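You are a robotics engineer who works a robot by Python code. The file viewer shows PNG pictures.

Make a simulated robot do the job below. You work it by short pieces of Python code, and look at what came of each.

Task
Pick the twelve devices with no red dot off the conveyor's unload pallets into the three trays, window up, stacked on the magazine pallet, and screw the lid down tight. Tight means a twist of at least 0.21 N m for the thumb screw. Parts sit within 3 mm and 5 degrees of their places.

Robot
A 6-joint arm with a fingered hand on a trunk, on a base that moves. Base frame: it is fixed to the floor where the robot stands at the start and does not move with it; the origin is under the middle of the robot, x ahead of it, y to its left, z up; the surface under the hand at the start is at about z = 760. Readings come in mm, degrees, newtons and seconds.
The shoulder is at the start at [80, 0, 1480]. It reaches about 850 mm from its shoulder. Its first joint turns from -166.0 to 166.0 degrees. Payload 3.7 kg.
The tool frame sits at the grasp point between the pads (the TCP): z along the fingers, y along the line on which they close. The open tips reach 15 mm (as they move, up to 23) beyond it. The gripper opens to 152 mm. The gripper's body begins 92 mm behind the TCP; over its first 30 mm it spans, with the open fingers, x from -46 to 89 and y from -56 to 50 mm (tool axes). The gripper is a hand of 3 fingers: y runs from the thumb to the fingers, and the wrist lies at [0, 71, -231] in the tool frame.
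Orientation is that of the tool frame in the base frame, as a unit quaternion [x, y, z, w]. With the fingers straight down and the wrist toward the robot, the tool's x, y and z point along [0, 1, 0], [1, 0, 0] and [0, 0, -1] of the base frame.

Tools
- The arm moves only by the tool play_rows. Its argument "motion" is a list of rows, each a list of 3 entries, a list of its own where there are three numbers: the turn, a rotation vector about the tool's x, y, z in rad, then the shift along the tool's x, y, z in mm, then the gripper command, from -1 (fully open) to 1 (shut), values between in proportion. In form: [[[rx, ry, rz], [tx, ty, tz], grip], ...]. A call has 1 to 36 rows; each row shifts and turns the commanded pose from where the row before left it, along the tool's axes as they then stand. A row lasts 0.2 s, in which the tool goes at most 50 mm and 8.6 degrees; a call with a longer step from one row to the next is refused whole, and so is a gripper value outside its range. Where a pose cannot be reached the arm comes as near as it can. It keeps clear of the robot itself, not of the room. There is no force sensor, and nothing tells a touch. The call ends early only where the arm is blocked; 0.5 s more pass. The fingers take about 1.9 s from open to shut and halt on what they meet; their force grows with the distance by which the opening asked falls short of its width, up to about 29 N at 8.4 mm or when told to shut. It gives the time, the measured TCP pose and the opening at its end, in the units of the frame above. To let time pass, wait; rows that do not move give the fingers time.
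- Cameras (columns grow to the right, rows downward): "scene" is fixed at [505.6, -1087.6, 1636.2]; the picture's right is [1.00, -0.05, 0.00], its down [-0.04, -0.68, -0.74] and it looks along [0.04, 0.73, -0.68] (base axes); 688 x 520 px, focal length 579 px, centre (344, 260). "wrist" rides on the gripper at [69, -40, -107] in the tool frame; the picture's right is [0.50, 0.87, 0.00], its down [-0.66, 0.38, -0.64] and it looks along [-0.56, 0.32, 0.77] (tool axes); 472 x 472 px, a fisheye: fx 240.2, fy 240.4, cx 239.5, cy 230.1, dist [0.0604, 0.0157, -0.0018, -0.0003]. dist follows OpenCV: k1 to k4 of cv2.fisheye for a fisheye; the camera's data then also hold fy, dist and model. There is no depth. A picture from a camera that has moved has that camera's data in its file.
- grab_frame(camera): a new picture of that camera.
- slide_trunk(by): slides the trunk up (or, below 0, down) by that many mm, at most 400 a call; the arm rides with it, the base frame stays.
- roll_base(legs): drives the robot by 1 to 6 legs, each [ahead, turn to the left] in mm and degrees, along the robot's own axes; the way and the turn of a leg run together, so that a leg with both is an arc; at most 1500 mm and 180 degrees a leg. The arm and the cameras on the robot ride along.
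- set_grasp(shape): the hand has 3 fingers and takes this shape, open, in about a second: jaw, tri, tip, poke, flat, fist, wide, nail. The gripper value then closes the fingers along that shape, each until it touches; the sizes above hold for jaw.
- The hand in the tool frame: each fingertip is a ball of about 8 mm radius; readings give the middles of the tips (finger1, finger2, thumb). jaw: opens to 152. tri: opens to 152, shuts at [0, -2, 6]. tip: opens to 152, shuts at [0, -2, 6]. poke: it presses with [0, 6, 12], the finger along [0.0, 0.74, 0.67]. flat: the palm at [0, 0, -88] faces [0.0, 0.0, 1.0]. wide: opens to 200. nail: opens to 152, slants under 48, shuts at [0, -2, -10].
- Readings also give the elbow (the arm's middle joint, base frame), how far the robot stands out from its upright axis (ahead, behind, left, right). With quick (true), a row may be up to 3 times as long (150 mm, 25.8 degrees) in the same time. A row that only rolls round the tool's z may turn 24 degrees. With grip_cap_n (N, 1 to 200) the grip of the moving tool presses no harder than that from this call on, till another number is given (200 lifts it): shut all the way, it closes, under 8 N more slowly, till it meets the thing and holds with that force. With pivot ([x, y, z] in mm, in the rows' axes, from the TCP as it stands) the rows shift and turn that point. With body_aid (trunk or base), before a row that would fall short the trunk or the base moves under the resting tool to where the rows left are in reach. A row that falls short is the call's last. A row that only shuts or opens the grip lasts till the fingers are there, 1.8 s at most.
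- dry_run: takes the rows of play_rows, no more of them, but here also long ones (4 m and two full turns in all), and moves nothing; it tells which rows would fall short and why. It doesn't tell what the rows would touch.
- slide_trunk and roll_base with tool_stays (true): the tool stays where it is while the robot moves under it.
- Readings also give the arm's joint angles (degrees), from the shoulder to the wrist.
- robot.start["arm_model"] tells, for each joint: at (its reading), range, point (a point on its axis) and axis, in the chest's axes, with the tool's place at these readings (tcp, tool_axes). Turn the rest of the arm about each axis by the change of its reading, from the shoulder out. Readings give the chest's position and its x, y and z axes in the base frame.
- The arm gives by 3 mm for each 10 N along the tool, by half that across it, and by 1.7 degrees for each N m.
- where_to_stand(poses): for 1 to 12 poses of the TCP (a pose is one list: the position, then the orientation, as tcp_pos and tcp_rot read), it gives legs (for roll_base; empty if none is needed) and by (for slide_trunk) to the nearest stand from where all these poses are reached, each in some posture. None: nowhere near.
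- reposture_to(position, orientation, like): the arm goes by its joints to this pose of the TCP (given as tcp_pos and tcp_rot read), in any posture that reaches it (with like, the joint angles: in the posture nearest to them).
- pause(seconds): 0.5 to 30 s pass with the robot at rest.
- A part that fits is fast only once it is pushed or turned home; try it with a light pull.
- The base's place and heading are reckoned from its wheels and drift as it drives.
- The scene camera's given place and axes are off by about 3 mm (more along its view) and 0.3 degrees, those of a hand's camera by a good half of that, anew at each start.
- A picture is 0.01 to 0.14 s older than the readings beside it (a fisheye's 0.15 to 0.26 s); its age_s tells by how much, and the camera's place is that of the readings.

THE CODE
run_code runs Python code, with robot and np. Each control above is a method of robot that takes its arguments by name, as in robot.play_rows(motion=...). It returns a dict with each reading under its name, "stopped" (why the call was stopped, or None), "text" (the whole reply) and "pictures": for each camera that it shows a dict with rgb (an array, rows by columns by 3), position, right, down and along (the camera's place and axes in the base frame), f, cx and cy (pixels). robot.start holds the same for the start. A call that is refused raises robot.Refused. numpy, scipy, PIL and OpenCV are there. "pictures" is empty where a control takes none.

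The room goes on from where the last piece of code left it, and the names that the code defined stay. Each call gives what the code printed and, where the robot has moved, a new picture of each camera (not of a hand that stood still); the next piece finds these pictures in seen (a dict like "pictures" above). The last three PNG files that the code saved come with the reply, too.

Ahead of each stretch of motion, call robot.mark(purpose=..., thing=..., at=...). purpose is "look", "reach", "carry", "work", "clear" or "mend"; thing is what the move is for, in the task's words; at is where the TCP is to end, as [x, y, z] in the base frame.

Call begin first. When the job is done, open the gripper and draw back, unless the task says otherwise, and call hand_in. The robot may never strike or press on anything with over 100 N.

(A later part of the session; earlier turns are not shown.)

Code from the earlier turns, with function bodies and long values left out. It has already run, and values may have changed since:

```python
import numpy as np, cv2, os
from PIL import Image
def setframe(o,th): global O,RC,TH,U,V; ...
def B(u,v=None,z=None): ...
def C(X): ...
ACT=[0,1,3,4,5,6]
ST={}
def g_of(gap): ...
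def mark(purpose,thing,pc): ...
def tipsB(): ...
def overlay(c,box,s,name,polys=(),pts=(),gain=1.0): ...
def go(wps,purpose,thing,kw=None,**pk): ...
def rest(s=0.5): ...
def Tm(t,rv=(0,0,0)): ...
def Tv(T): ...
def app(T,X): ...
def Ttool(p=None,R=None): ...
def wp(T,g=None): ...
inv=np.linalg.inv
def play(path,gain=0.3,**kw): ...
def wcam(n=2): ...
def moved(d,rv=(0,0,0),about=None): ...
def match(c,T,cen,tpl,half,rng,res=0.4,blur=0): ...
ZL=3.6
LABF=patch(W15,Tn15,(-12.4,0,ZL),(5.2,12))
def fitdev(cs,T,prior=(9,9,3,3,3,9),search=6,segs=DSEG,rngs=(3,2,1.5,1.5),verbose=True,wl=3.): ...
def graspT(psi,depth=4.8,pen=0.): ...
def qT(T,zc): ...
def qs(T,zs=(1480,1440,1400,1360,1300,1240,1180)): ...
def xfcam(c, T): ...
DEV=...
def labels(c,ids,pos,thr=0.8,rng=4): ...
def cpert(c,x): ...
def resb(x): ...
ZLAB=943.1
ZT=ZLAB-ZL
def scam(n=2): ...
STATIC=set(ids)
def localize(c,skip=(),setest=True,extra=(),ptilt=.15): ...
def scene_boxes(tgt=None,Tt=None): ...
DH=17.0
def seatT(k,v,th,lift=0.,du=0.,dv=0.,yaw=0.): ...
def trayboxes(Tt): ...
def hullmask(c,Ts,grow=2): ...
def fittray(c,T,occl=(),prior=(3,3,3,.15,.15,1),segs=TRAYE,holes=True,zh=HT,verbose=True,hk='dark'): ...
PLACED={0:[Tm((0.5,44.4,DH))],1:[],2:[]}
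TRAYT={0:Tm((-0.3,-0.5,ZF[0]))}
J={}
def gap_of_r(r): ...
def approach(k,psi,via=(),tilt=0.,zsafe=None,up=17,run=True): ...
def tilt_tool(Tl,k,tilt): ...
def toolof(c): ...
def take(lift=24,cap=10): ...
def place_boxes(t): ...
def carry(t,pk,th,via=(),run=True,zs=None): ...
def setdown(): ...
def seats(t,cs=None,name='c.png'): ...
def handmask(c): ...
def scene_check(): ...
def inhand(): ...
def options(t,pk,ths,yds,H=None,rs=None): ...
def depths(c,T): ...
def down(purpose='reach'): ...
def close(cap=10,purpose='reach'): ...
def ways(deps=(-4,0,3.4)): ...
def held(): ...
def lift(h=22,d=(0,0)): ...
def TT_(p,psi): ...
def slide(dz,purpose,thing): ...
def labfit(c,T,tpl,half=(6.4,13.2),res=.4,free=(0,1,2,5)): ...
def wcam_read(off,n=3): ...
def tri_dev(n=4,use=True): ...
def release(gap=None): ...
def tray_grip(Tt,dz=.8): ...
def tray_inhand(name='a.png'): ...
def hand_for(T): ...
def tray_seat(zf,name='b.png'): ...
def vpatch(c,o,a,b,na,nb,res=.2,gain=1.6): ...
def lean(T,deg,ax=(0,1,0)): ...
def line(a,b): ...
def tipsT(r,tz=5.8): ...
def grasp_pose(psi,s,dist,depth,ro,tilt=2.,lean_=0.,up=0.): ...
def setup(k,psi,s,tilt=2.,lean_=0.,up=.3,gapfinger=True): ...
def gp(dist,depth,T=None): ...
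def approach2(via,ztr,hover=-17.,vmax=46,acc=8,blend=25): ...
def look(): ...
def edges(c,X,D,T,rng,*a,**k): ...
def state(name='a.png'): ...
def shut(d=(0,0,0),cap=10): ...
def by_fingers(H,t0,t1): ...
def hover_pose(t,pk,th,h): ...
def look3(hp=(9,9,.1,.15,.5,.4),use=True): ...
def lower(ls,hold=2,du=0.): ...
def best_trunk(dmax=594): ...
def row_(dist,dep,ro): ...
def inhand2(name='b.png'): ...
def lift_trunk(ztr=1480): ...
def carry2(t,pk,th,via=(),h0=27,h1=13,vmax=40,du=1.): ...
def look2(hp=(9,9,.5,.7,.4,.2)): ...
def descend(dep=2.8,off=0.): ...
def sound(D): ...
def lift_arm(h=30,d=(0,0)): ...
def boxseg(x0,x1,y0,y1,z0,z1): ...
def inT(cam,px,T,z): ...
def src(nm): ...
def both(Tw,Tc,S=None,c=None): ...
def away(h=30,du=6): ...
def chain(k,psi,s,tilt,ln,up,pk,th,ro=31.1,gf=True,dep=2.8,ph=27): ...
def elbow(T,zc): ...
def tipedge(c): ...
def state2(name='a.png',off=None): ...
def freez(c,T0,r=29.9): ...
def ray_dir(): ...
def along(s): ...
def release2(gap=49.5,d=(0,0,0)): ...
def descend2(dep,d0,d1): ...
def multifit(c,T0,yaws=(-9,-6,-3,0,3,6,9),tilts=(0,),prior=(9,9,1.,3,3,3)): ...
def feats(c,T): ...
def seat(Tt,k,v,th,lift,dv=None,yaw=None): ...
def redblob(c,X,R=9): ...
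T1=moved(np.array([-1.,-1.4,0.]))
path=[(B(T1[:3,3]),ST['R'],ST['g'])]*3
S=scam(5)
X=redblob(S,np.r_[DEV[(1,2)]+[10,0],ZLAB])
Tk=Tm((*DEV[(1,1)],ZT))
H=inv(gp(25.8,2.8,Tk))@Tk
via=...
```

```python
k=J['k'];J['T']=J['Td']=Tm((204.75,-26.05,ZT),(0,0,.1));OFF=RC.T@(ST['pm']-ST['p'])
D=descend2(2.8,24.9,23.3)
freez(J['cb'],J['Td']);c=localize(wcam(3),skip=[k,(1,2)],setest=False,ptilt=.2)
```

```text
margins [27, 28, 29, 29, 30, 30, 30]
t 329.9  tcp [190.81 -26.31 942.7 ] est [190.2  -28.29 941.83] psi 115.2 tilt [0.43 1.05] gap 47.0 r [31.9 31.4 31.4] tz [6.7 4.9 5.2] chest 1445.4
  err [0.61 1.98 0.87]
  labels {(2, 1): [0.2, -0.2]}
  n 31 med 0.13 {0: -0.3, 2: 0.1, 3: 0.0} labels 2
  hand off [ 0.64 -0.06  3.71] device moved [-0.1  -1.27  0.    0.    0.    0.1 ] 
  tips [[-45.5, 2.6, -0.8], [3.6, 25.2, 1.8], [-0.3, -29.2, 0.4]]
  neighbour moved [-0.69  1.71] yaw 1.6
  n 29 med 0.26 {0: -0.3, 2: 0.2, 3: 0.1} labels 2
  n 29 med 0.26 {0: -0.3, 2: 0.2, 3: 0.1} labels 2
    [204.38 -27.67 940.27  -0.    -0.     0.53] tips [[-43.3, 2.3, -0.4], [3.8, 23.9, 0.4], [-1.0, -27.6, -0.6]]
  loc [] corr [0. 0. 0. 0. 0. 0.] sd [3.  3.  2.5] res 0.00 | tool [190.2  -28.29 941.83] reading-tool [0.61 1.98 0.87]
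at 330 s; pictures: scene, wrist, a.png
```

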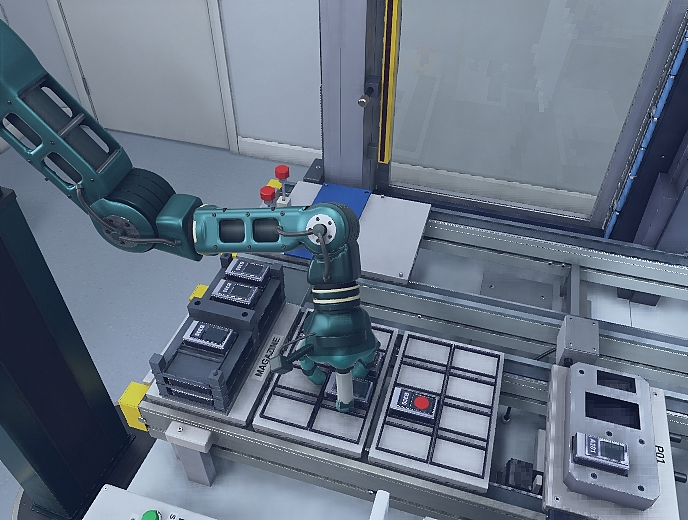

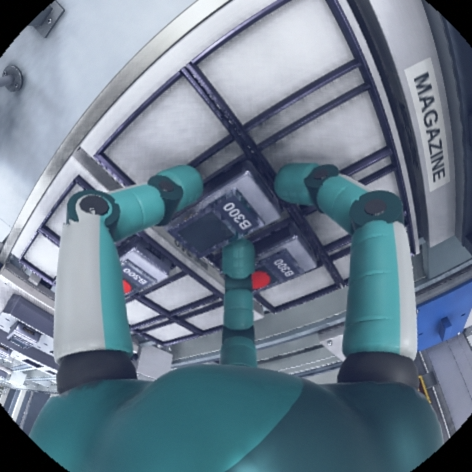

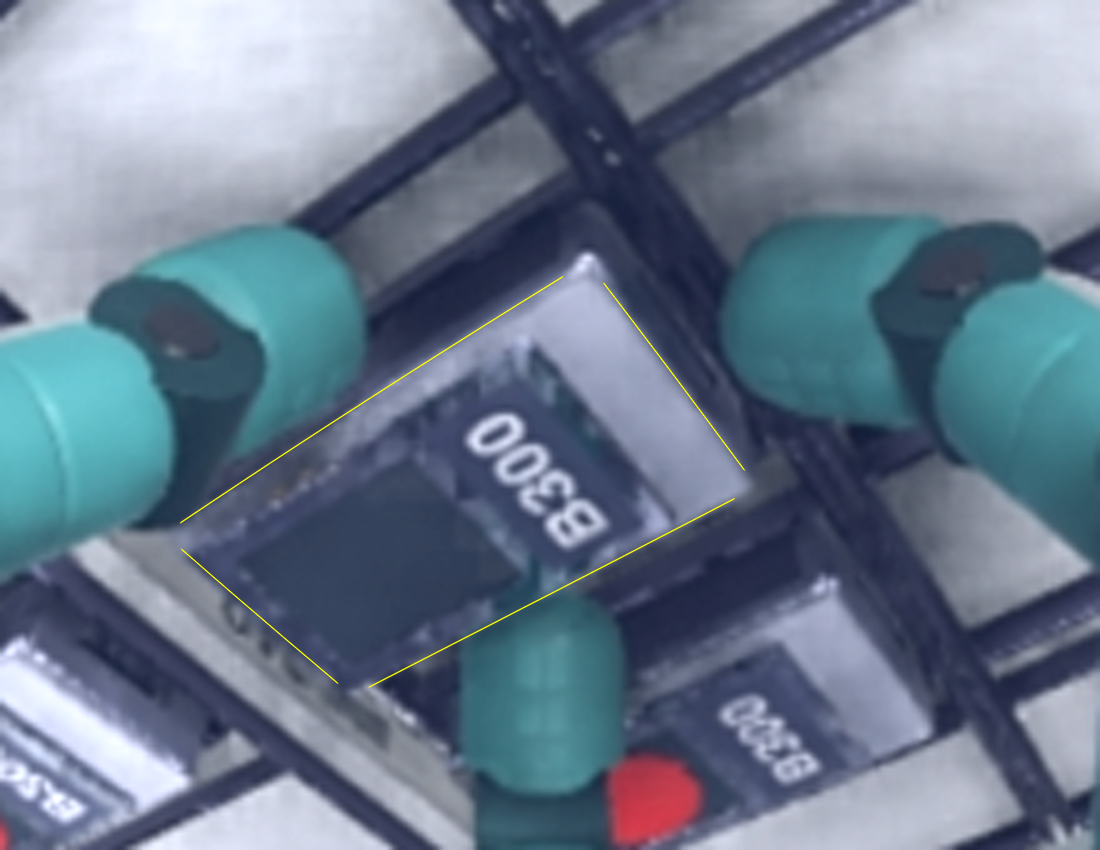

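```python
g2=g_of(43.4)
ds=[((-.4,.4,3.),ST['g']),((-.5,1.2,3.6),g2),((-.5,1.3,3.4),g2),((-.5,1.3,1.6),g2),((-.5,1.2,.2),g2),((-.5,1.2,.2),g2)]
path=[(ST['p']+RC@np.array(d),ST['R'],g) for d,g in ds]
mark('reach','device',C(path[-1][0]));play(path,gain=0,grip_cap_n=10);D=state2();freez(J['cb'],J['Td'])
```

```text
t 331.6  tcp [190.18 -24.3  941.3 ] est [189.7  -27.09 942.03] psi 115.2 tilt [0.41 1.41] gap 45.5 r [29.9 29.4 28.8] tz [6.1 6.1 6.1] chest 1445.4
  err [ 0.49  2.79 -0.73]
  labels {(2, 1): [0.3, 0.3]}
  n 27 med 0.26 {0: -0.4, 2: 0.1, 3: 0.1} labels 2
  hand off [0.51 0.74 2.11] device moved [ 0.02 -1.09  0.   -0.   -0.    0.21] 
  tips [[-44.3, 3.9, -1.6], [2.3, 25.2, -0.7], [-2.6, -25.2, -2.0]]
  neighbour moved [0.18 2.28] yaw 0.4
  n 28 med 0.25 {0: -0.3, 2: 0.1, 3: 0.1} labels 2
  n 28 med 0.26 {0: -0.4, 2: 0.1, 3: 0.1} labels 2
    [204.76 -27.06 939.51  -0.    -0.     0.64] tips [[-44.3, 3.9, -1.0], [2.9, 25.4, -0.1], [-2.1, -26.2, -1.4]]
at 332 s; pictures: scene, wrist, a.png
```

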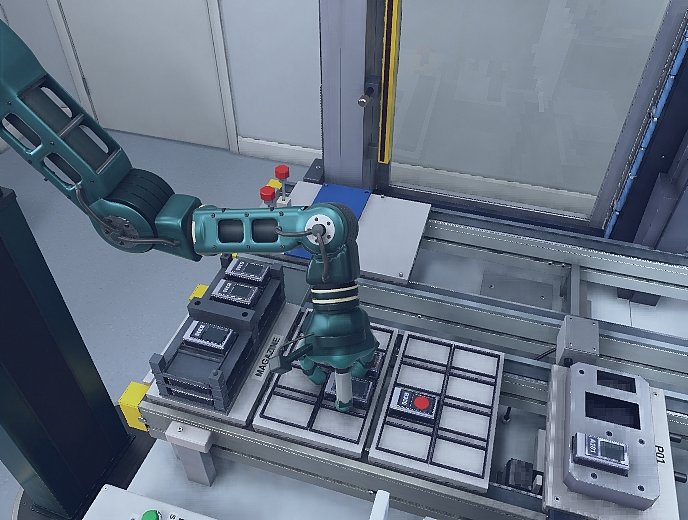

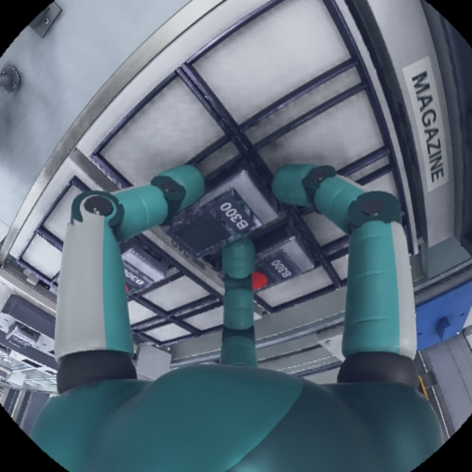

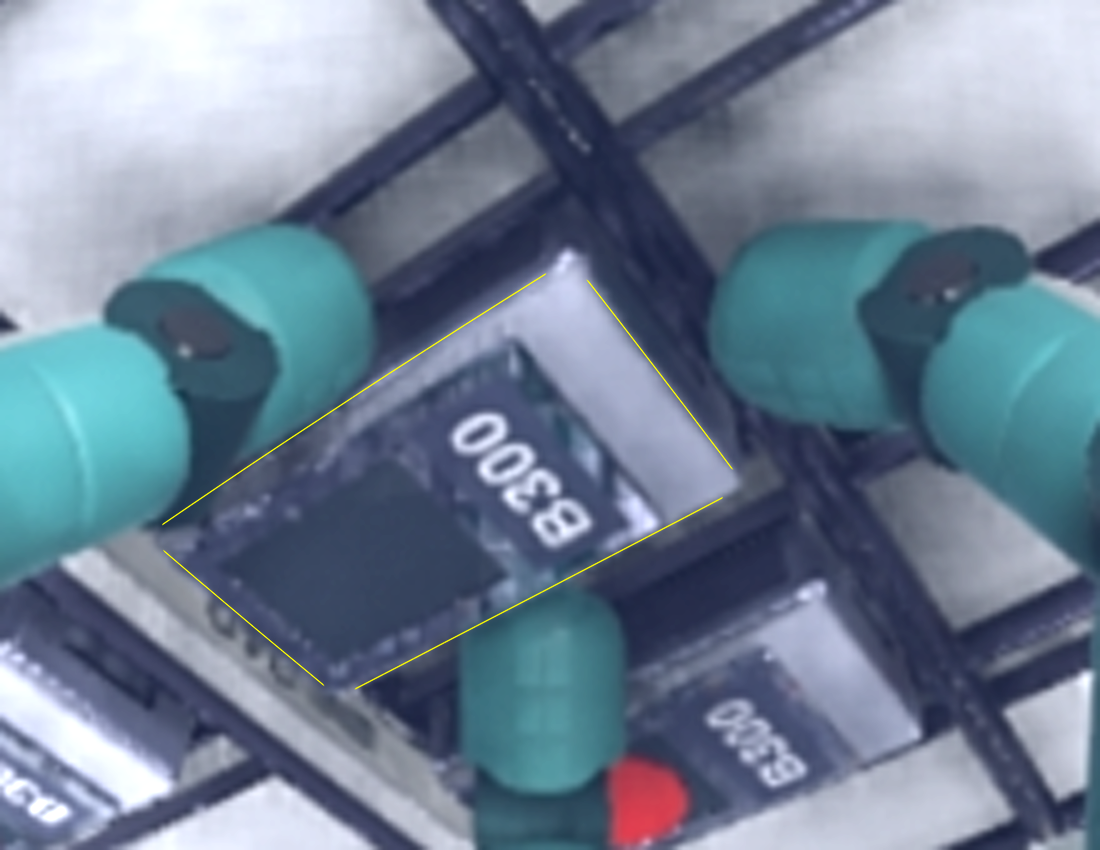

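```python
a=C(tipsB()[2])
Ts=[moved(np.array([0,-.7,2.]),(-.3,0,0),a),moved(np.array([0,-1.5,2.]),(-.6,0,0),a),moved(np.array([0,-1.5,.4]),(-.8,0,0),a),moved(np.array([0,-1.4,-.6]),(-.9,0,0),a),moved(np.array([0,-1.4,-.6]),(-.9,0,0),a)]
path=[(B(T[:3,3]),RC@T[:3,:3],ST['g']) for T in Ts]
mark('reach','device',C(path[-1][0]));play(path,gain=0);D=state2();freez(J['cb'],J['Td'])
```

```text
t 332.7  tcp [190.17 -26.01 942.1 ] est [189.7  -28.39 941.03] psi 115.3 tilt [0.46 0.69] gap 42.5 r [29.9 29.4 29.4] tz [6.1 6.1 7.2] chest 1445.4
  err [0.47 2.38 1.07]
  labels {(2, 1): [-0.6, -1.2]}
  n 27 med 0.25 {0: -0.1, 2: 0.2, 3: 0.3} labels 2
  hand off [0.5  0.33 3.92] device moved [-0.16 -2.43  0.   -0.   -0.    0.29] 
  tips [[-44.1, 3.4, -0.9], [2.4, 24.8, -0.2], [-1.8, -26.0, -2.0]]
  neighbour moved [-0.14  0.62] yaw 0.4
  n 27 med 0.23 {0: -0.1, 2: 0.3, 3: 0.1} labels 2
  n 27 med 0.25 {0: -0.2, 2: 0.4, 3: 0.1} labels 2
    [204.86 -27.93 938.77  -0.    -0.     0.85] tips [[-44.4, 3.1, 0.5], [2.8, 24.5, 1.1], [-2.3, -27.1, 0.5]]
at 333 s; pictures: scene, wrist, a.png
```

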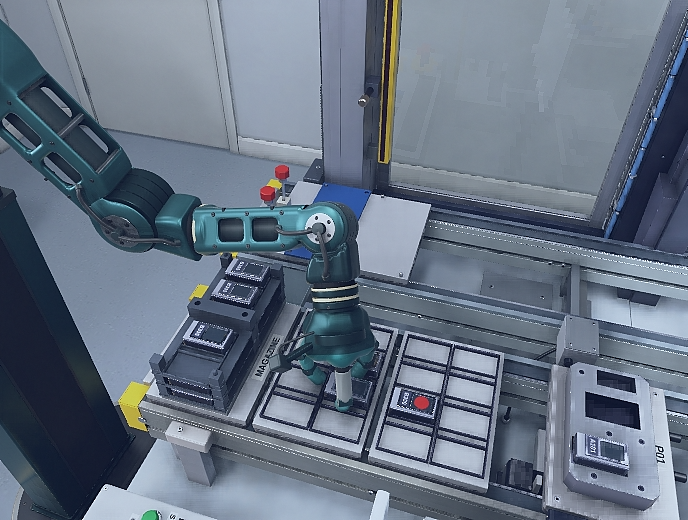

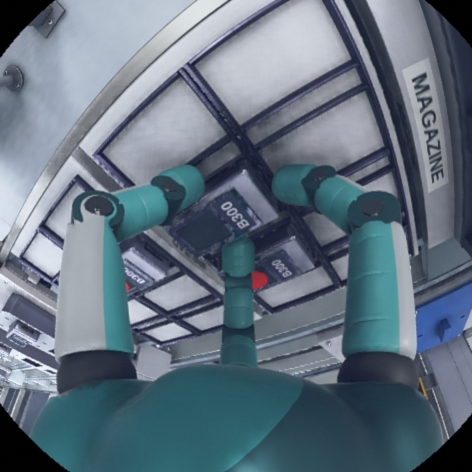

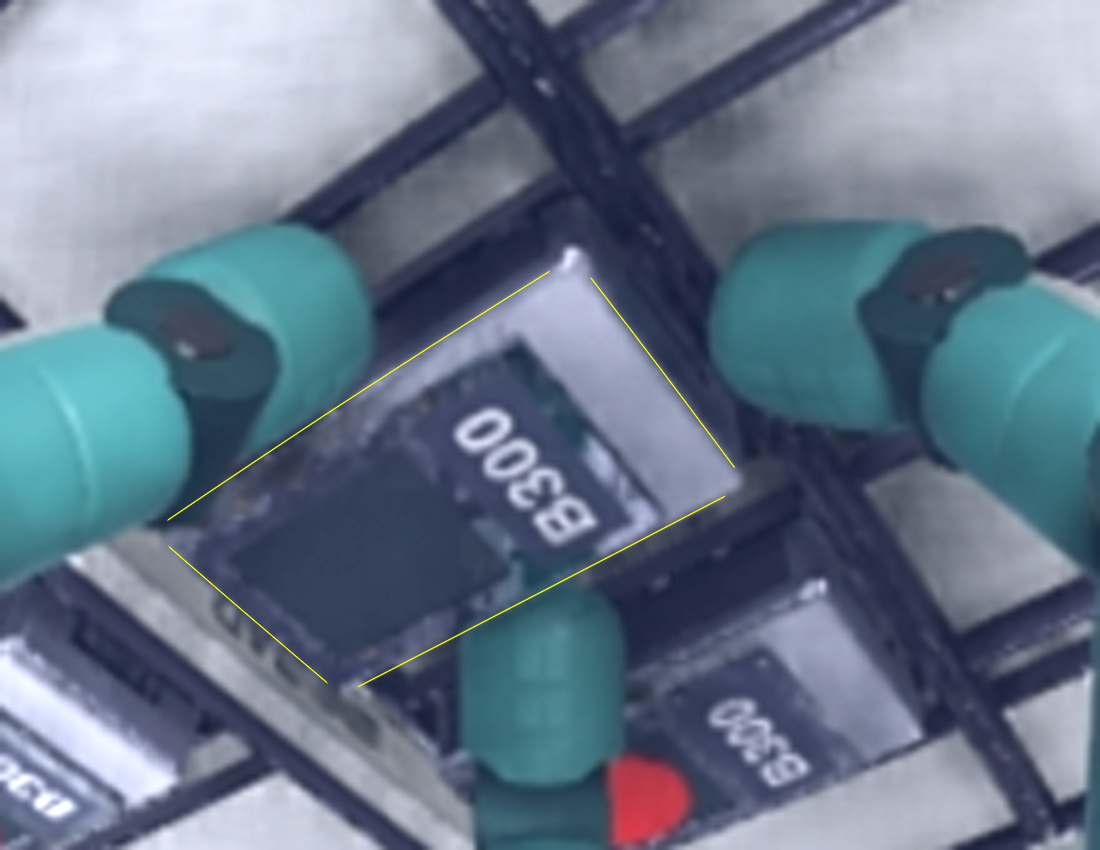

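```python
a=C(tipsB()[1])
Ts=[moved(np.array([0,.2,2.5]),(.8,0,0),a),moved(np.array([0,.3,2.]),(1.6,0,0),a),moved(np.array([0,.3,.8]),(1.6,0,0),a),moved(np.array([0,.3,.8]),(1.6,0,0),a)]
path=[(B(T[:3,3]),RC@T[:3,:3],ST['g']) for T in Ts]
mark('reach','device',C(path[-1][0]));play(path,gain=0);D=state2();freez(J['cb'],J['Td'])
```

```text
t 333.7  tcp [190.42 -26.13 941.6 ] est [189.7  -28.24 941.14] psi 115.2 tilt [0.59 1.86] gap 42.8 r [29.9 29.4 29.1] tz [6.1 6.1 6.2] chest 1445.4
  err [0.73 2.11 0.46]
  labels {(2, 1): [0.6, -0.6]}
  n 27 med 0.13 {0: -0.4, 2: -0.1, 3: 0.1} labels 2
  hand off [0.75 0.06 3.3 ] device moved [ 0.05 -1.94  0.   -0.   -0.    0.38] 
  tips [[-44.0, 3.1, -1.4], [2.6, 24.3, -0.2], [-2.2, -26.3, -2.0]]
  neighbour moved [0.18 0.91] yaw 0.4
  n 26 med 0.24 {0: -0.3, 2: 0.0, 3: 0.1} labels 2
  n 26 med 0.24 {0: -0.3, 2: 0.0, 3: 0.1} labels 2
    [204.65 -28.17 939.9   -0.    -0.     0.71] tips [[-43.9, 3.3, -1.2], [3.2, 24.7, 0.0], [-1.8, -26.9, -1.7]]
at 334 s; pictures: scene, wrist, a.png
```

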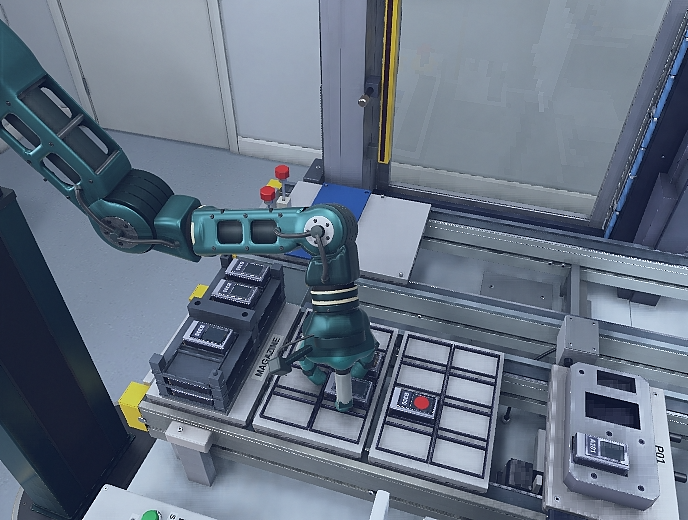

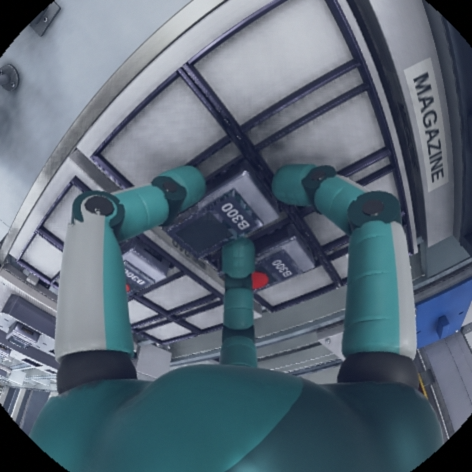

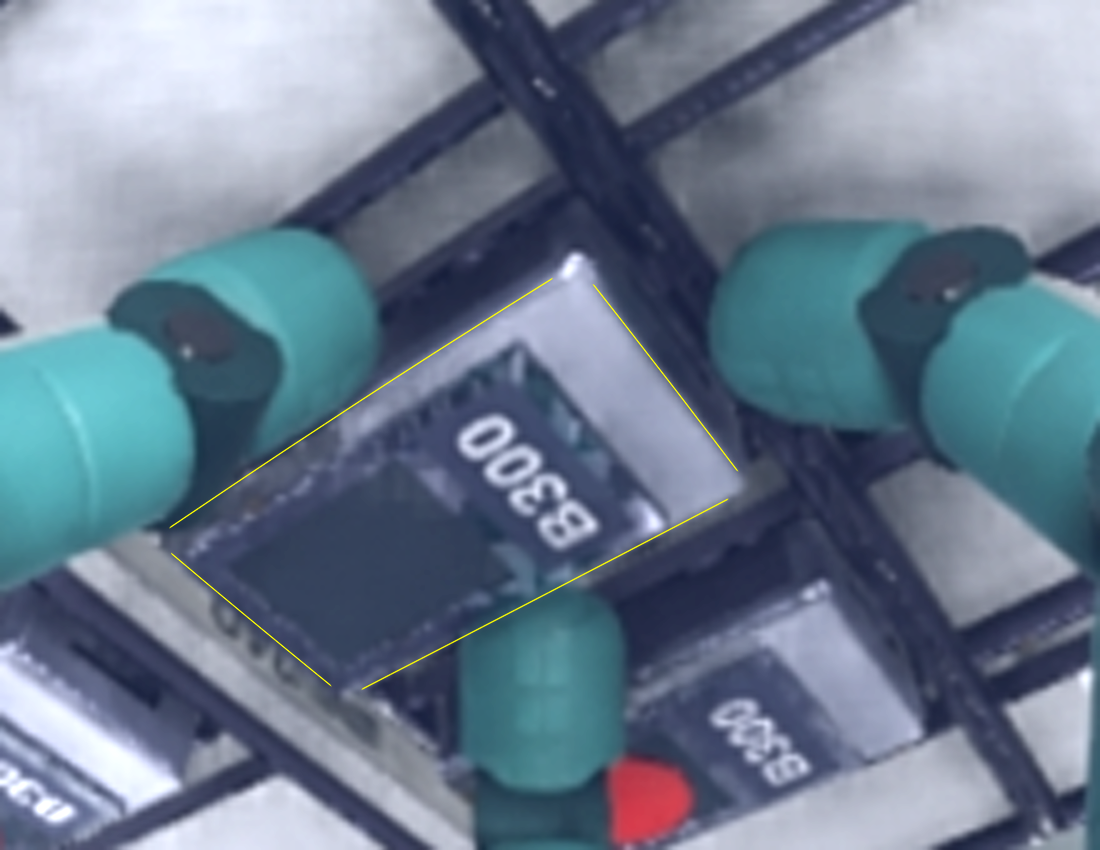

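```python
T1=moved(np.array([0,1.3,.3]),(-.8,0,0));gc=g_of(33.8)
path=[(B(T1[:3,3])+[0,0,1.5],RC@T1[:3,:3],ST['g']),(B(T1[:3,3]),RC@T1[:3,:3],ST['g']),(B(T1[:3,3]),RC@T1[:3,:3],ST['g'])]+[(B(T1[:3,3]),RC@T1[:3,:3],gc)]*3
mark('reach','device',T1[:3,3]);play(path,gain=0,grip_cap_n=10);D=state2();freez(J['cb'],J['Td'])
```

```text
t 335.0  tcp [190.5  -24.29 942.7 ] est [189.7  -26.94 941.44] psi 115.4 tilt [0.36 1.52] gap 42.5 r [26.2 27.7 28.8] tz [5.1 5.1 4.8] chest 1445.3
  err [0.8  2.65 1.26]
  labels {(2, 1): [2.2, 1.6]}
  n 23 med 0.50 {0: -0.9, 2: -0.2, 3: -0.3} labels 2
  hand off [0.83 0.6  4.1 ] device moved [ 0.47  0.72  0.    0.   -0.    0.35] 
  tips [[-40.7, 1.7, 0.8], [1.1, 22.1, 1.6], [-2.5, -26.9, 0.6]]
  neighbour moved [0.27 4.19] yaw 0.6
  n 23 med 0.37 {0: -0.4, 2: 0.1, 3: 0.2} labels 2
  n 23 med 0.37 {0: -0.4, 2: 0.1, 3: 0.2} labels 2
    [204.51 -26.45 941.32   0.    -0.     0.23] tips [[-43.7, 2.8, -1.4], [3.1, 24.8, -0.5], [-1.2, -26.7, -1.9]]
at 335 s; pictures: scene, wrist, a.png
```

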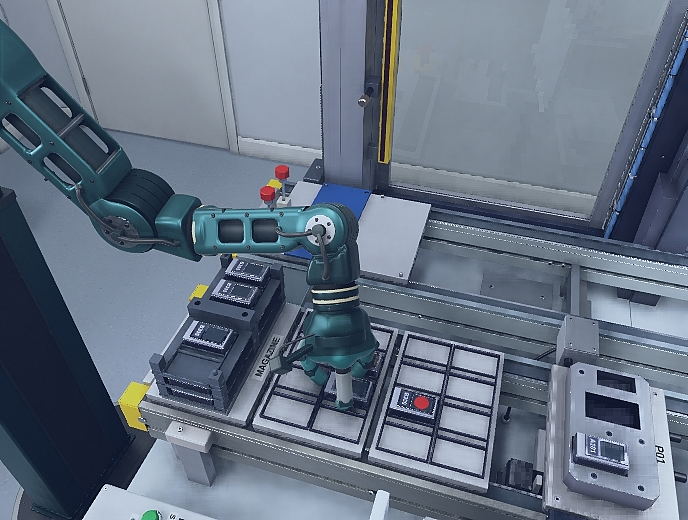

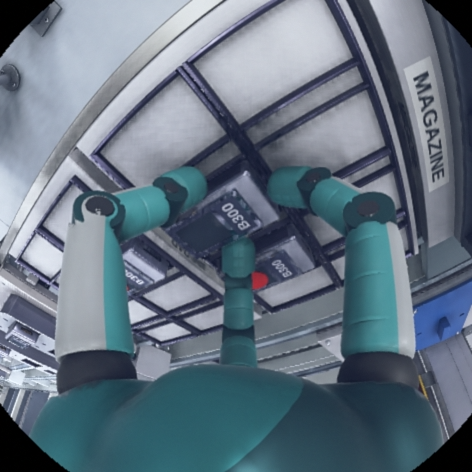

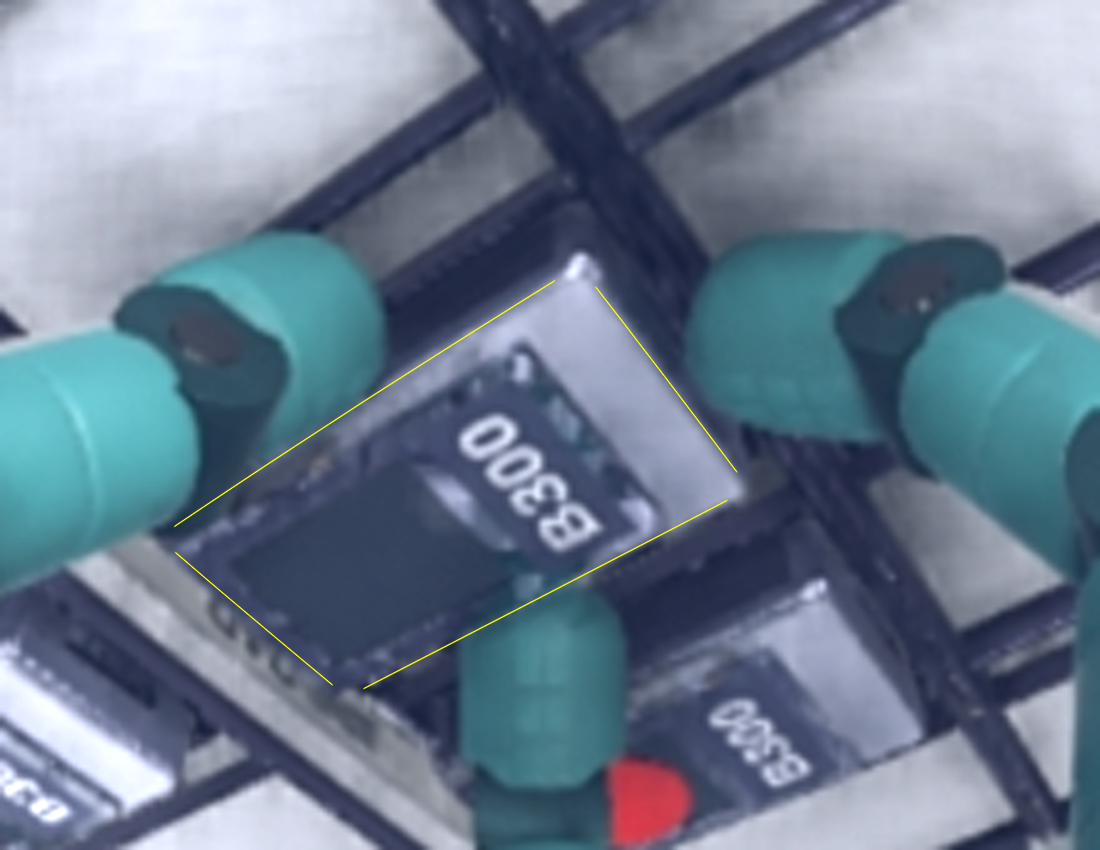

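```python
c_before=J['cb']
go([wp(moved(np.array([0,-.8,5.]))),wp(moved(np.array([0,-.8,12.])))],'carry','device',vmax=3.5,acc=2.5,blend=1,vend=3,kw=dict(gain=0));rest()
c=wcam(6);T=fitdev([c],Tm((204.7,-27.5,947.5),(0,0,.3)),prior=(9,9,3,1,1,1));print(Tv(T));J['H']=inv(Ttool())@T;J['cb']=c
print(app(inv(J['H']),np.array(ST['r']['fingertips'])).round(1))
a=overlay(c_before,(150,130,330,290),4,None,gain=1.5);b=overlay(c,(150,130,330,290),4,None,gain=1.5);Image.fromarray(np.hstack([a,b])).save('a.png')
```

```text
margins [30, 29, 28, 28]
t 336.1  tcp [189.16 -24.99 951.8 ] est [189.7  -27.74 953.44] psi 115.3 tilt [0.3  1.37] gap 41.2 r [24.1 27.7 28.8] tz [3.5 5.1 4.8] chest 1445.4
  err [-0.54  2.75 -1.64]
t 336.6  tcp [189.06 -24.71 951.7 ] est [189.7  -27.74 953.44] psi 115.3 tilt [0.04 1.38] gap 41.5 r [24.1 27.7 28.8] tz [3.5 5.1 4.8] chest 1445.4
  n 18 med 0.28 {0: -0.2, 2: -0.0, 3: 0.2} labels 2
[204.34 -28.29 949.26   0.21   0.15   0.51]
[[-38.6   2.7   0.6]
 [  1.   23.7  -0.4]
 [ -2.4 -25.3  -1.2]]
at 337 s; pictures: scene, wrist, a.png
```

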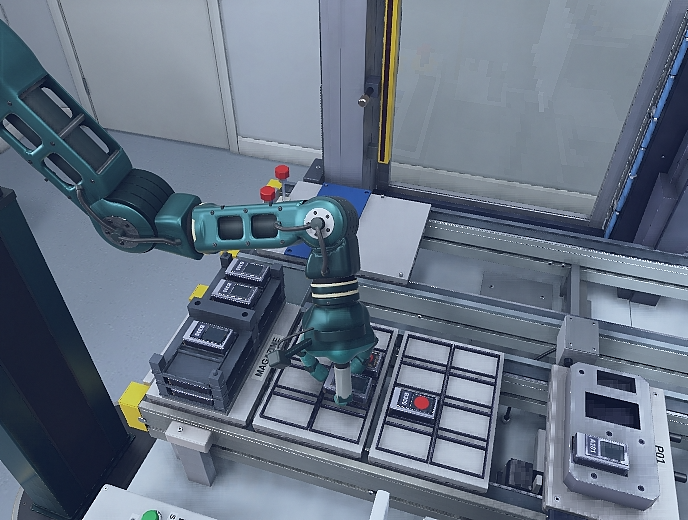

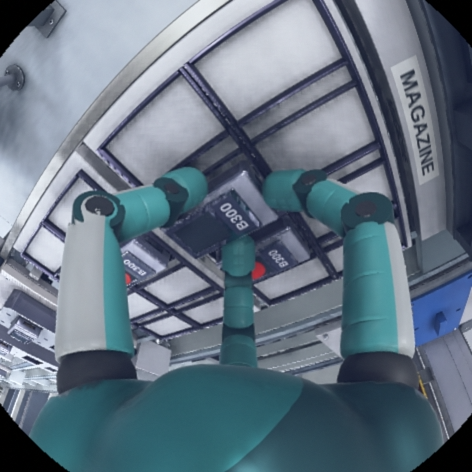

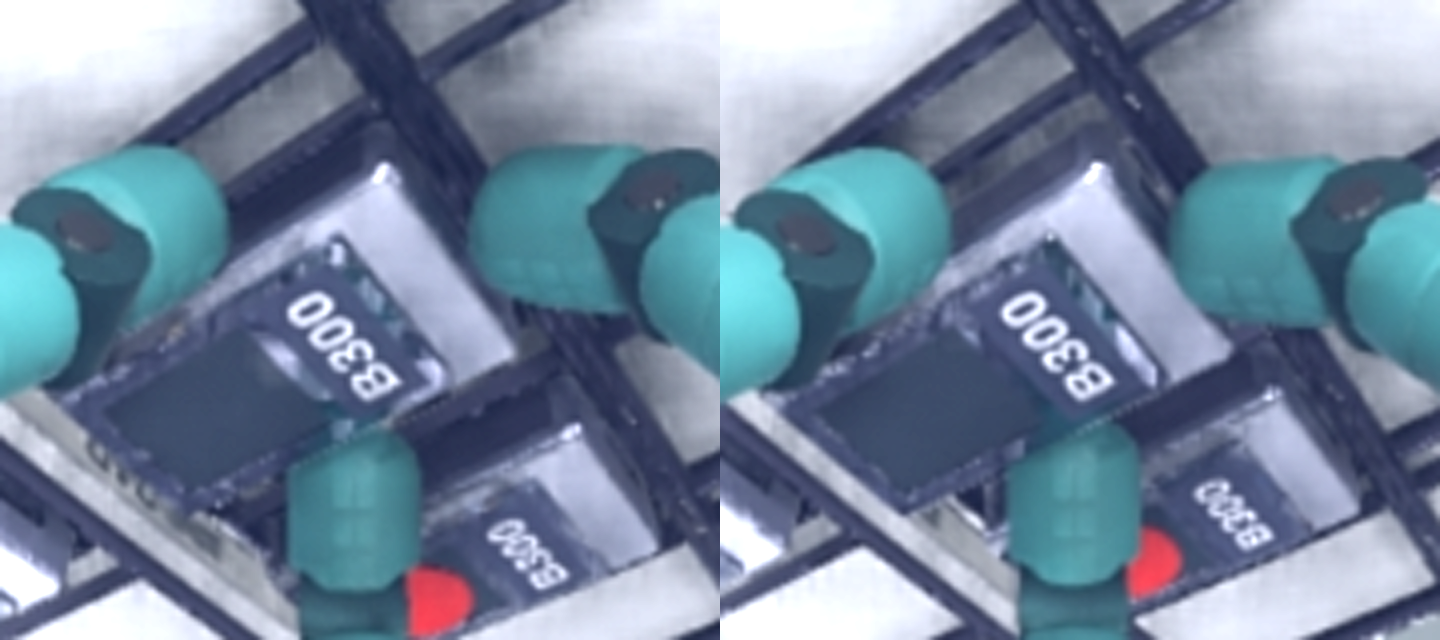

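```python
f0=feats(c,T);rest(.8);c=wcam(8);f1=feats(c,Ttool()@J['H']);print(f1-f0)
assert np.abs(f1-f0).max()<.25
STATIC.discard((1,1));J['tips']=np.array(ST['r']['fingertips']);DEV[(1,2)]=np.array([204.8,28.3])
ST['p']=ST['pm']-RC@[.2,2.8,-2.1]
J.update(yaw=-.8,dv=-.1,phi=0.,du0=0.);options(2,'D',(1.5,3),[(-.8,-.1),(0,-.1)],rs=[24.5,29.5,29.5])
hp=hover_pose(2,'D',2.5,26)
via=[wp(moved(np.array([-3,-2,30.]))),wp(Tm((150,50,-4))@hp),wp(Tm((70,22,9))@hp)]
carry2(2,'D',2.5,via,26,12,vmax=32,du=1.)
```

```text
t 337.4  tcp [189.21 -24.55 951.7 ] est [189.7  -27.74 953.44] psi 115.3 tilt [0.04 1.38] gap 41.8 r [24.1 26.7 28.8] tz [4.8 5.9 4.8] chest 1445.4
[[ 0.21 -0.13]
 [ 0.17 -0.09]]
  th 1.5 yaw -0.8 dv -0.1 [{'post': 1.4}, {'nb': -1.6, 'nbcap': -0.4}, {'rim': 3.7}] open [{'post': 2.0}, {'nb': -2.3, 'nbcap': -1.0}, {'rim': 4.1}]
  th 1.5 yaw 0 dv -0.1 [{'post': 0.8}, {'nb': -1.7, 'nbcap': -0.4}, {'rim': 3.8}] open [{'post': 1.4}, {'nb': -2.4, 'nbcap': -1.1}, {'rim': 4.1}]
  th 3 yaw -0.8 dv -0.1 [{'post': 1.0}, {'nb': -0.7, 'nbcap': 0.7}, {'rim': 3.7}] open [{'post': 1.6}, {'nb': -1.3, 'nbcap': 0.1}, {'rim': 4.0}]
  th 3 yaw 0 dv -0.1 [{'post': 0.4}, {'nb': -0.7, 'nbcap': 0.7}, {'rim': 3.7}] open [{'post': 0.9}, {'nb': -1.4, 'nbcap': 0.0}, {'rim': 4.0}]
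margins [26, 23, 19, 13, 9, 7, 5, 4, 4, 5, 7, 8]
t 340.3  tcp [ -12.91  -90.24 1018.9 ] est [ -13.75  -93.74 1022.43] psi 114.1 tilt [0.56 3.19] gap 41.1 r [24.1 26.6 28.8] tz [4.8 4.1 4.8] chest 1445.4
  err [ 0.84  3.5  -3.53]
t 340.8  tcp [ -12.91  -90.24 1018.9 ] est [ -13.75  -93.74 1022.43] psi 114.1 tilt [0.56 3.19] gap 40.9 r [24.1 26.6 28.8] tz [4.8 4.1 4.8] chest 1445.4
  n 18 med 0.50 {0: -0.1, 1: -0.0, 2: -0.8, 3: -0.4} labels 2
  tray n 60 med 0.12 {0: 0.1, 2: 0.6, 3: 0.2, 4: 0.1, 5: -0.1, 8: -0.0, 9: 0.4, 10: -1.0, 11: 0.2, 12: -0.0} holes [] -> [  0.09  -1.16 989.28   0.49   0.34   0.39]
  start [ -0.32  -0.46 990.45   0.49   0.34   0.24] change in hand [-1.08 -0.31  0.03  0.01  0.03 -0.01] 
  device in tray [ -0.83 -93.69  30.72   4.15  -0.36  -1.18] seat [ -0.01 -95.46  17.76   2.5   -0.02  -0.8 ]
  bottom corners [[-32.1, -14.8, 12.3], [-31.3, 20.7, 14.9], [29.9, -16.1, 12.6], [30.6, 19.4, 15.2]]
  tips in tray [[-38.5, -89.0, 29.0], [1.5, -70.8, 31.1], [-3.0, -118.2, 27.7]]
  scene score 0.85 [ 1.56 -1.3 ] along ray 1.15 left [ 0.17 -0.67]
  seated 44.2 (np.float32(0.8848038), array([-0.2, -1.6,  0. ]))
  seated 94.3 (np.float32(0.83129436), array([-0.03, -2.62,  0.  ]))
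  seated -45.1 (np.float32(0.9222276), array([-0.92, -0.39,  0.  ]))
  device in tray [ -0.4  -93.1   29.84   4.15  -0.36  -1.18] bottom corners [[-31.6, -14.2, 11.4], [-30.9, 21.3, 14.0], [30.4, -15.5, 11.8], [31.1, 20.0, 14.3]] tips in device [[-38.2, 3.2, -0.9], [1.4, 22.4, -0.4], [-2.0, -25.3, -0.3]]
at 341 s; pictures: scene, wrist, c.png
```

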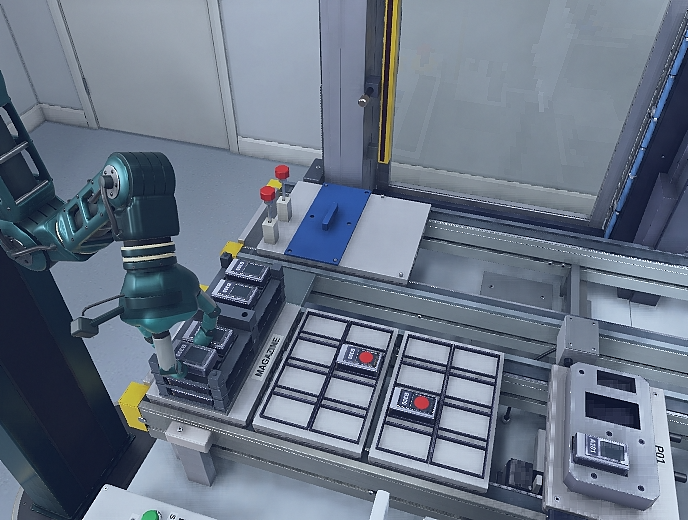

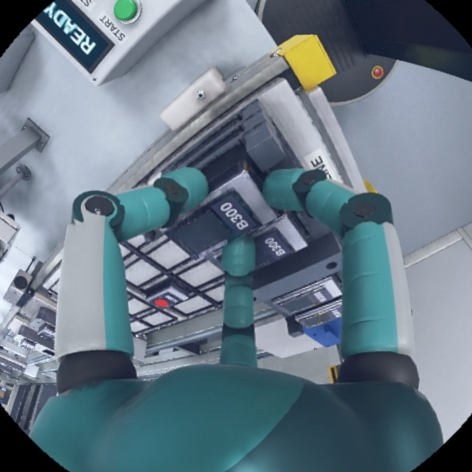

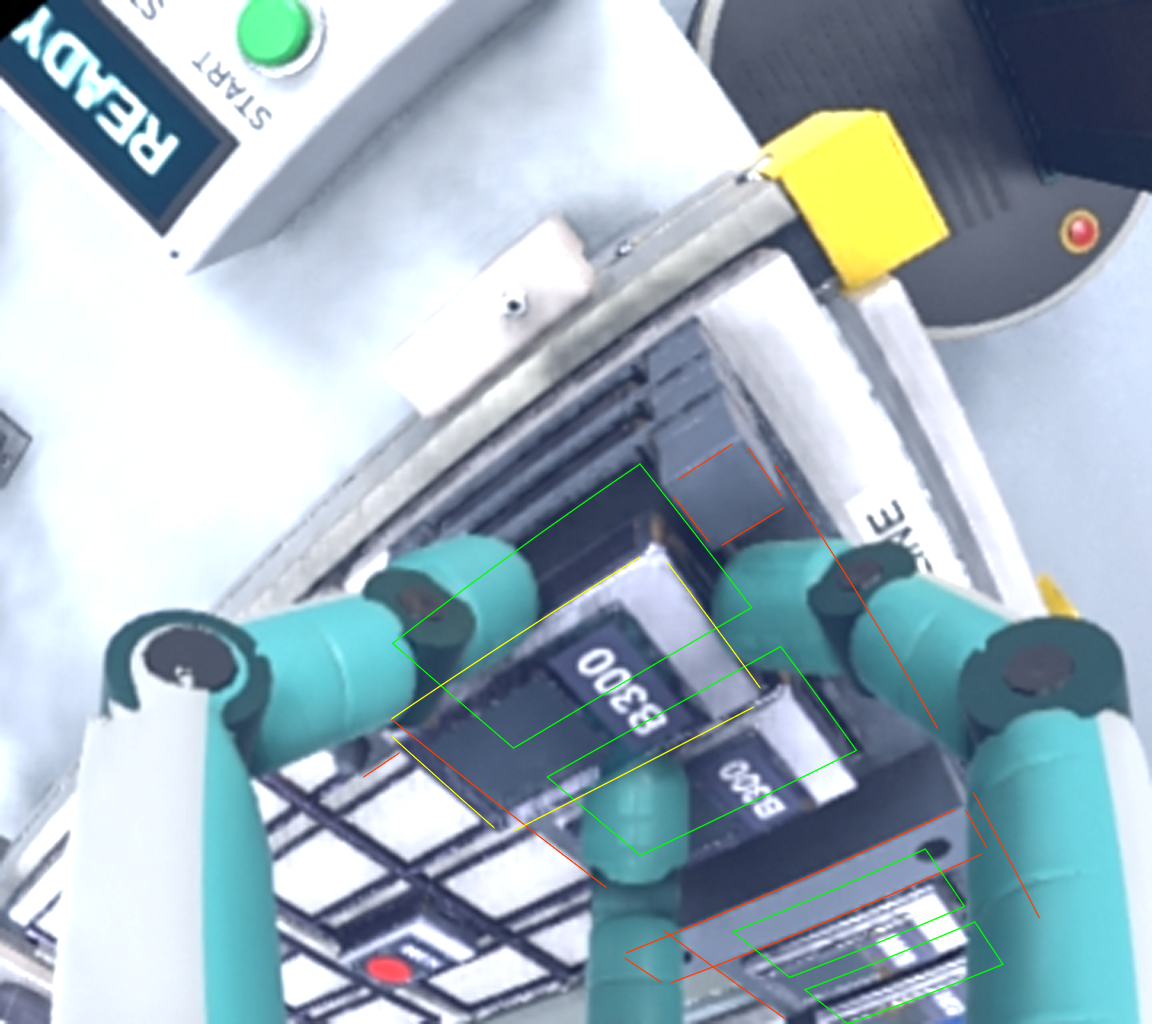

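```python
J.update(th=3.8,yaw=-.6,dv=0.)
d=lower((10,1.5),du=-.2)
S=scam(5);c=wcam(5)
a=both(TRAYT[2]@Tm((0,-45,DH)),J['Tt']@Tm((0,-45,DH)),S,c);b=both(TRAYT[2]@J['rel'],Ttool()@J['H'],S,c);print(b-a)
```

```text
margins [8, 9, 10, 10, 10, 10]
t 342.5  tcp [ -12.84  -92.77 1009.  ] est [ -13.59  -96.64 1012.28] psi 114.7 tilt [0.01 2.98] gap 41.0 r [24.1 26.6 28.8] tz [4.8 4.1 4.8] chest 1445.4
  err [ 0.75  3.87 -3.28]
  n 22 med 0.43 {0: -0.1, 1: 1.0, 2: 0.4, 3: 0.8} labels 2
  tray n 46 med 0.17 {0: -1.2, 2: 0.3, 3: 0.3, 4: 0.0, 5: 0.3, 9: -2.0, 11: 0.3, 12: -0.3} holes [] -> [ -0.6   -0.95 988.34   0.36   0.15   0.6 ]
  start [  0.08  -1.   990.05   0.36   0.15   0.13] change in hand [-0.06 -0.2   0.01 -0.5   0.01  0.05] 
  device in tray [  0.12 -96.42  20.35   3.44   0.18  -0.76] seat [ -0.01 -95.97  18.14   3.8   -0.02  -0.6 ]
  bottom corners [[-31.2, -18.0, 2.4], [-30.7, 17.6, 4.6], [30.8, -18.8, 2.2], [31.3, 16.8, 4.3]]
  tips in tray [[-38.0, -92.4, 19.8], [1.9, -73.9, 21.5], [-2.2, -121.4, 18.4]]
  scene score 0.86 [ 0.6  -0.89] along ray 0.15 left [ 0.1  -0.39]
  seated 44.2 (np.float32(0.8854058), array([ 0.13, -1.92,  0.  ]))
  seated 94.3 (np.float32(0.69712764), array([ 0.98, -3.61,  0.  ]))
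  seated -45.1 (np.float32(0.9380997), array([-0.71, -0.71,  0.  ]))
  off seat [ 0.13 -0.46  2.21 -0.36  0.2  -0.16]
  scores 0.89 0.94 tri [   0.55  -44.94 1003.92] [0.52 0.52]
  scores 0.86 0.96 tri [   1.1   -96.25 1007.43] [0.66 0.66]
[  0.55 -51.31   3.51]
at 343 s; pictures: scene, wrist, c.png
```

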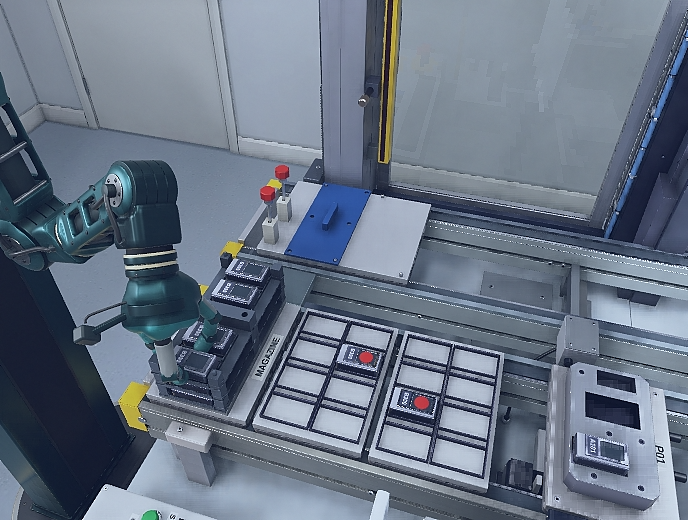

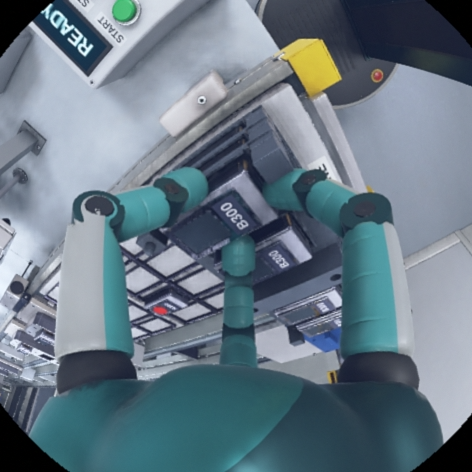

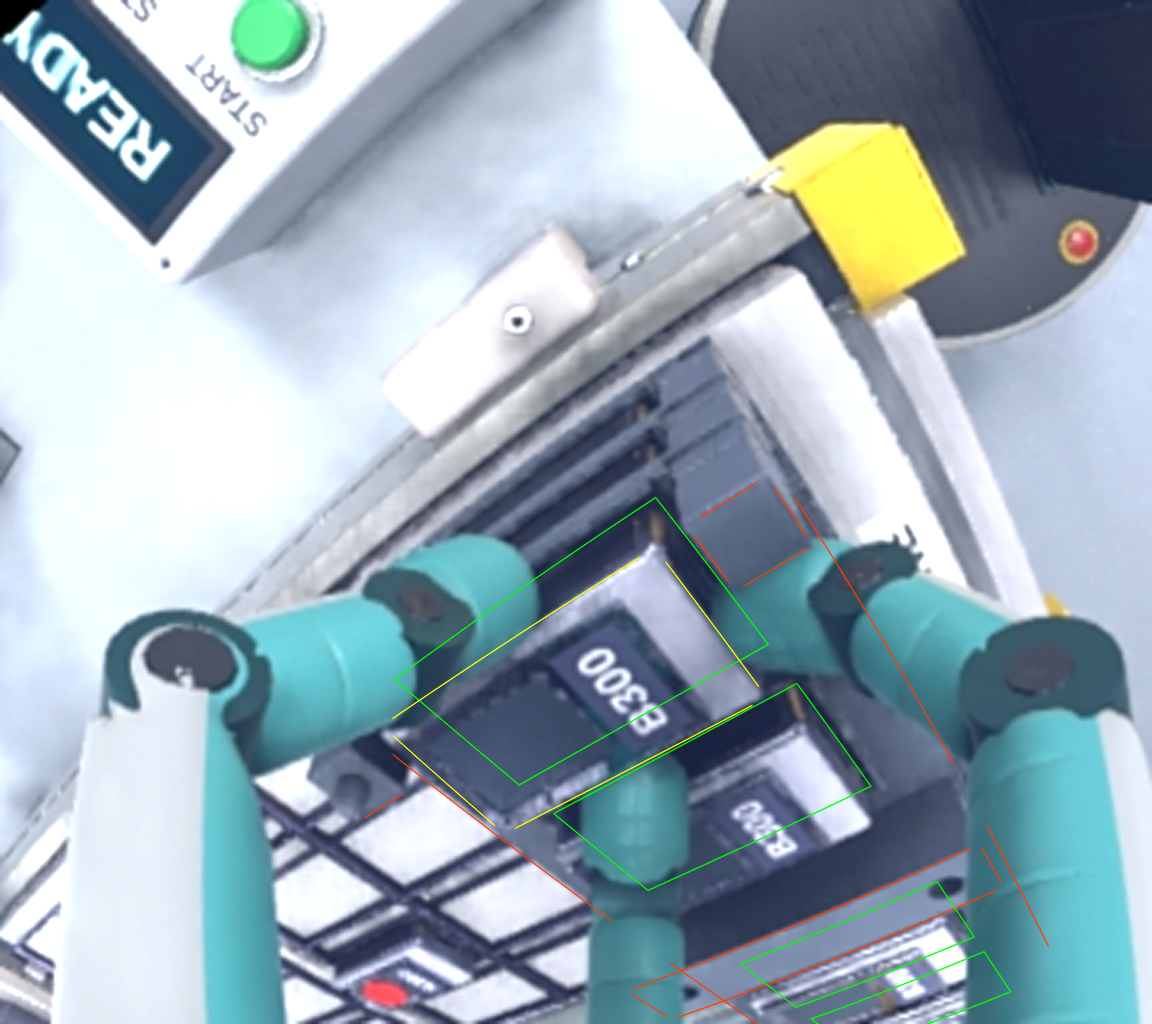

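```python
release2(49,(0,0,0))
S=scam(5);c=wcam(5)
a=both(TRAYT[2]@Tm((0,-45,DH)),J['Tt']@Tm((0,-45,DH)),S,c);b=both(TRAYT[2]@Tm((0,-95,DH)),J['Tt']@J['rel'],S,c);print(b-a)
overlay(S,(140,255,310,430),6.5,'b.png',gain=1.6)
overlay(S,(245,150,385,280),8,'a.png',gain=1.4)
```

```text
t 344.2  tcp [ -12.83  -93.08 1009.2 ] est [ -13.59  -96.64 1012.28] psi 114.7 tilt [0.01 2.98] gap 47.5 r [27.2 30.  31.8] tz [5.7 4.8 5.7] chest 1445.4
  err [ 0.75  3.55 -3.08]
  n 27 med 0.37 {0: -0.4, 1: -0.5, 2: 0.0, 3: 0.4} labels 2
  if flat [ -0.28 -96.47  17.01   0.    -0.01  -0.68] tray [ -0.74  -0.69 988.01   0.46   0.27   0.64]
  scene check 0.87178254 [-0.06 -1.02  0.  ]
  scores 0.88 0.93 tri [   0.74  -42.89 1004.17] [0.4 0.4]
  scores 0.88 0.97 tri [   0.13  -96.32 1004.31] [0.64 0.64]
[ -0.61 -53.43   0.14]
at 344 s; pictures: scene, wrist, c.png, b.png, a.png
```

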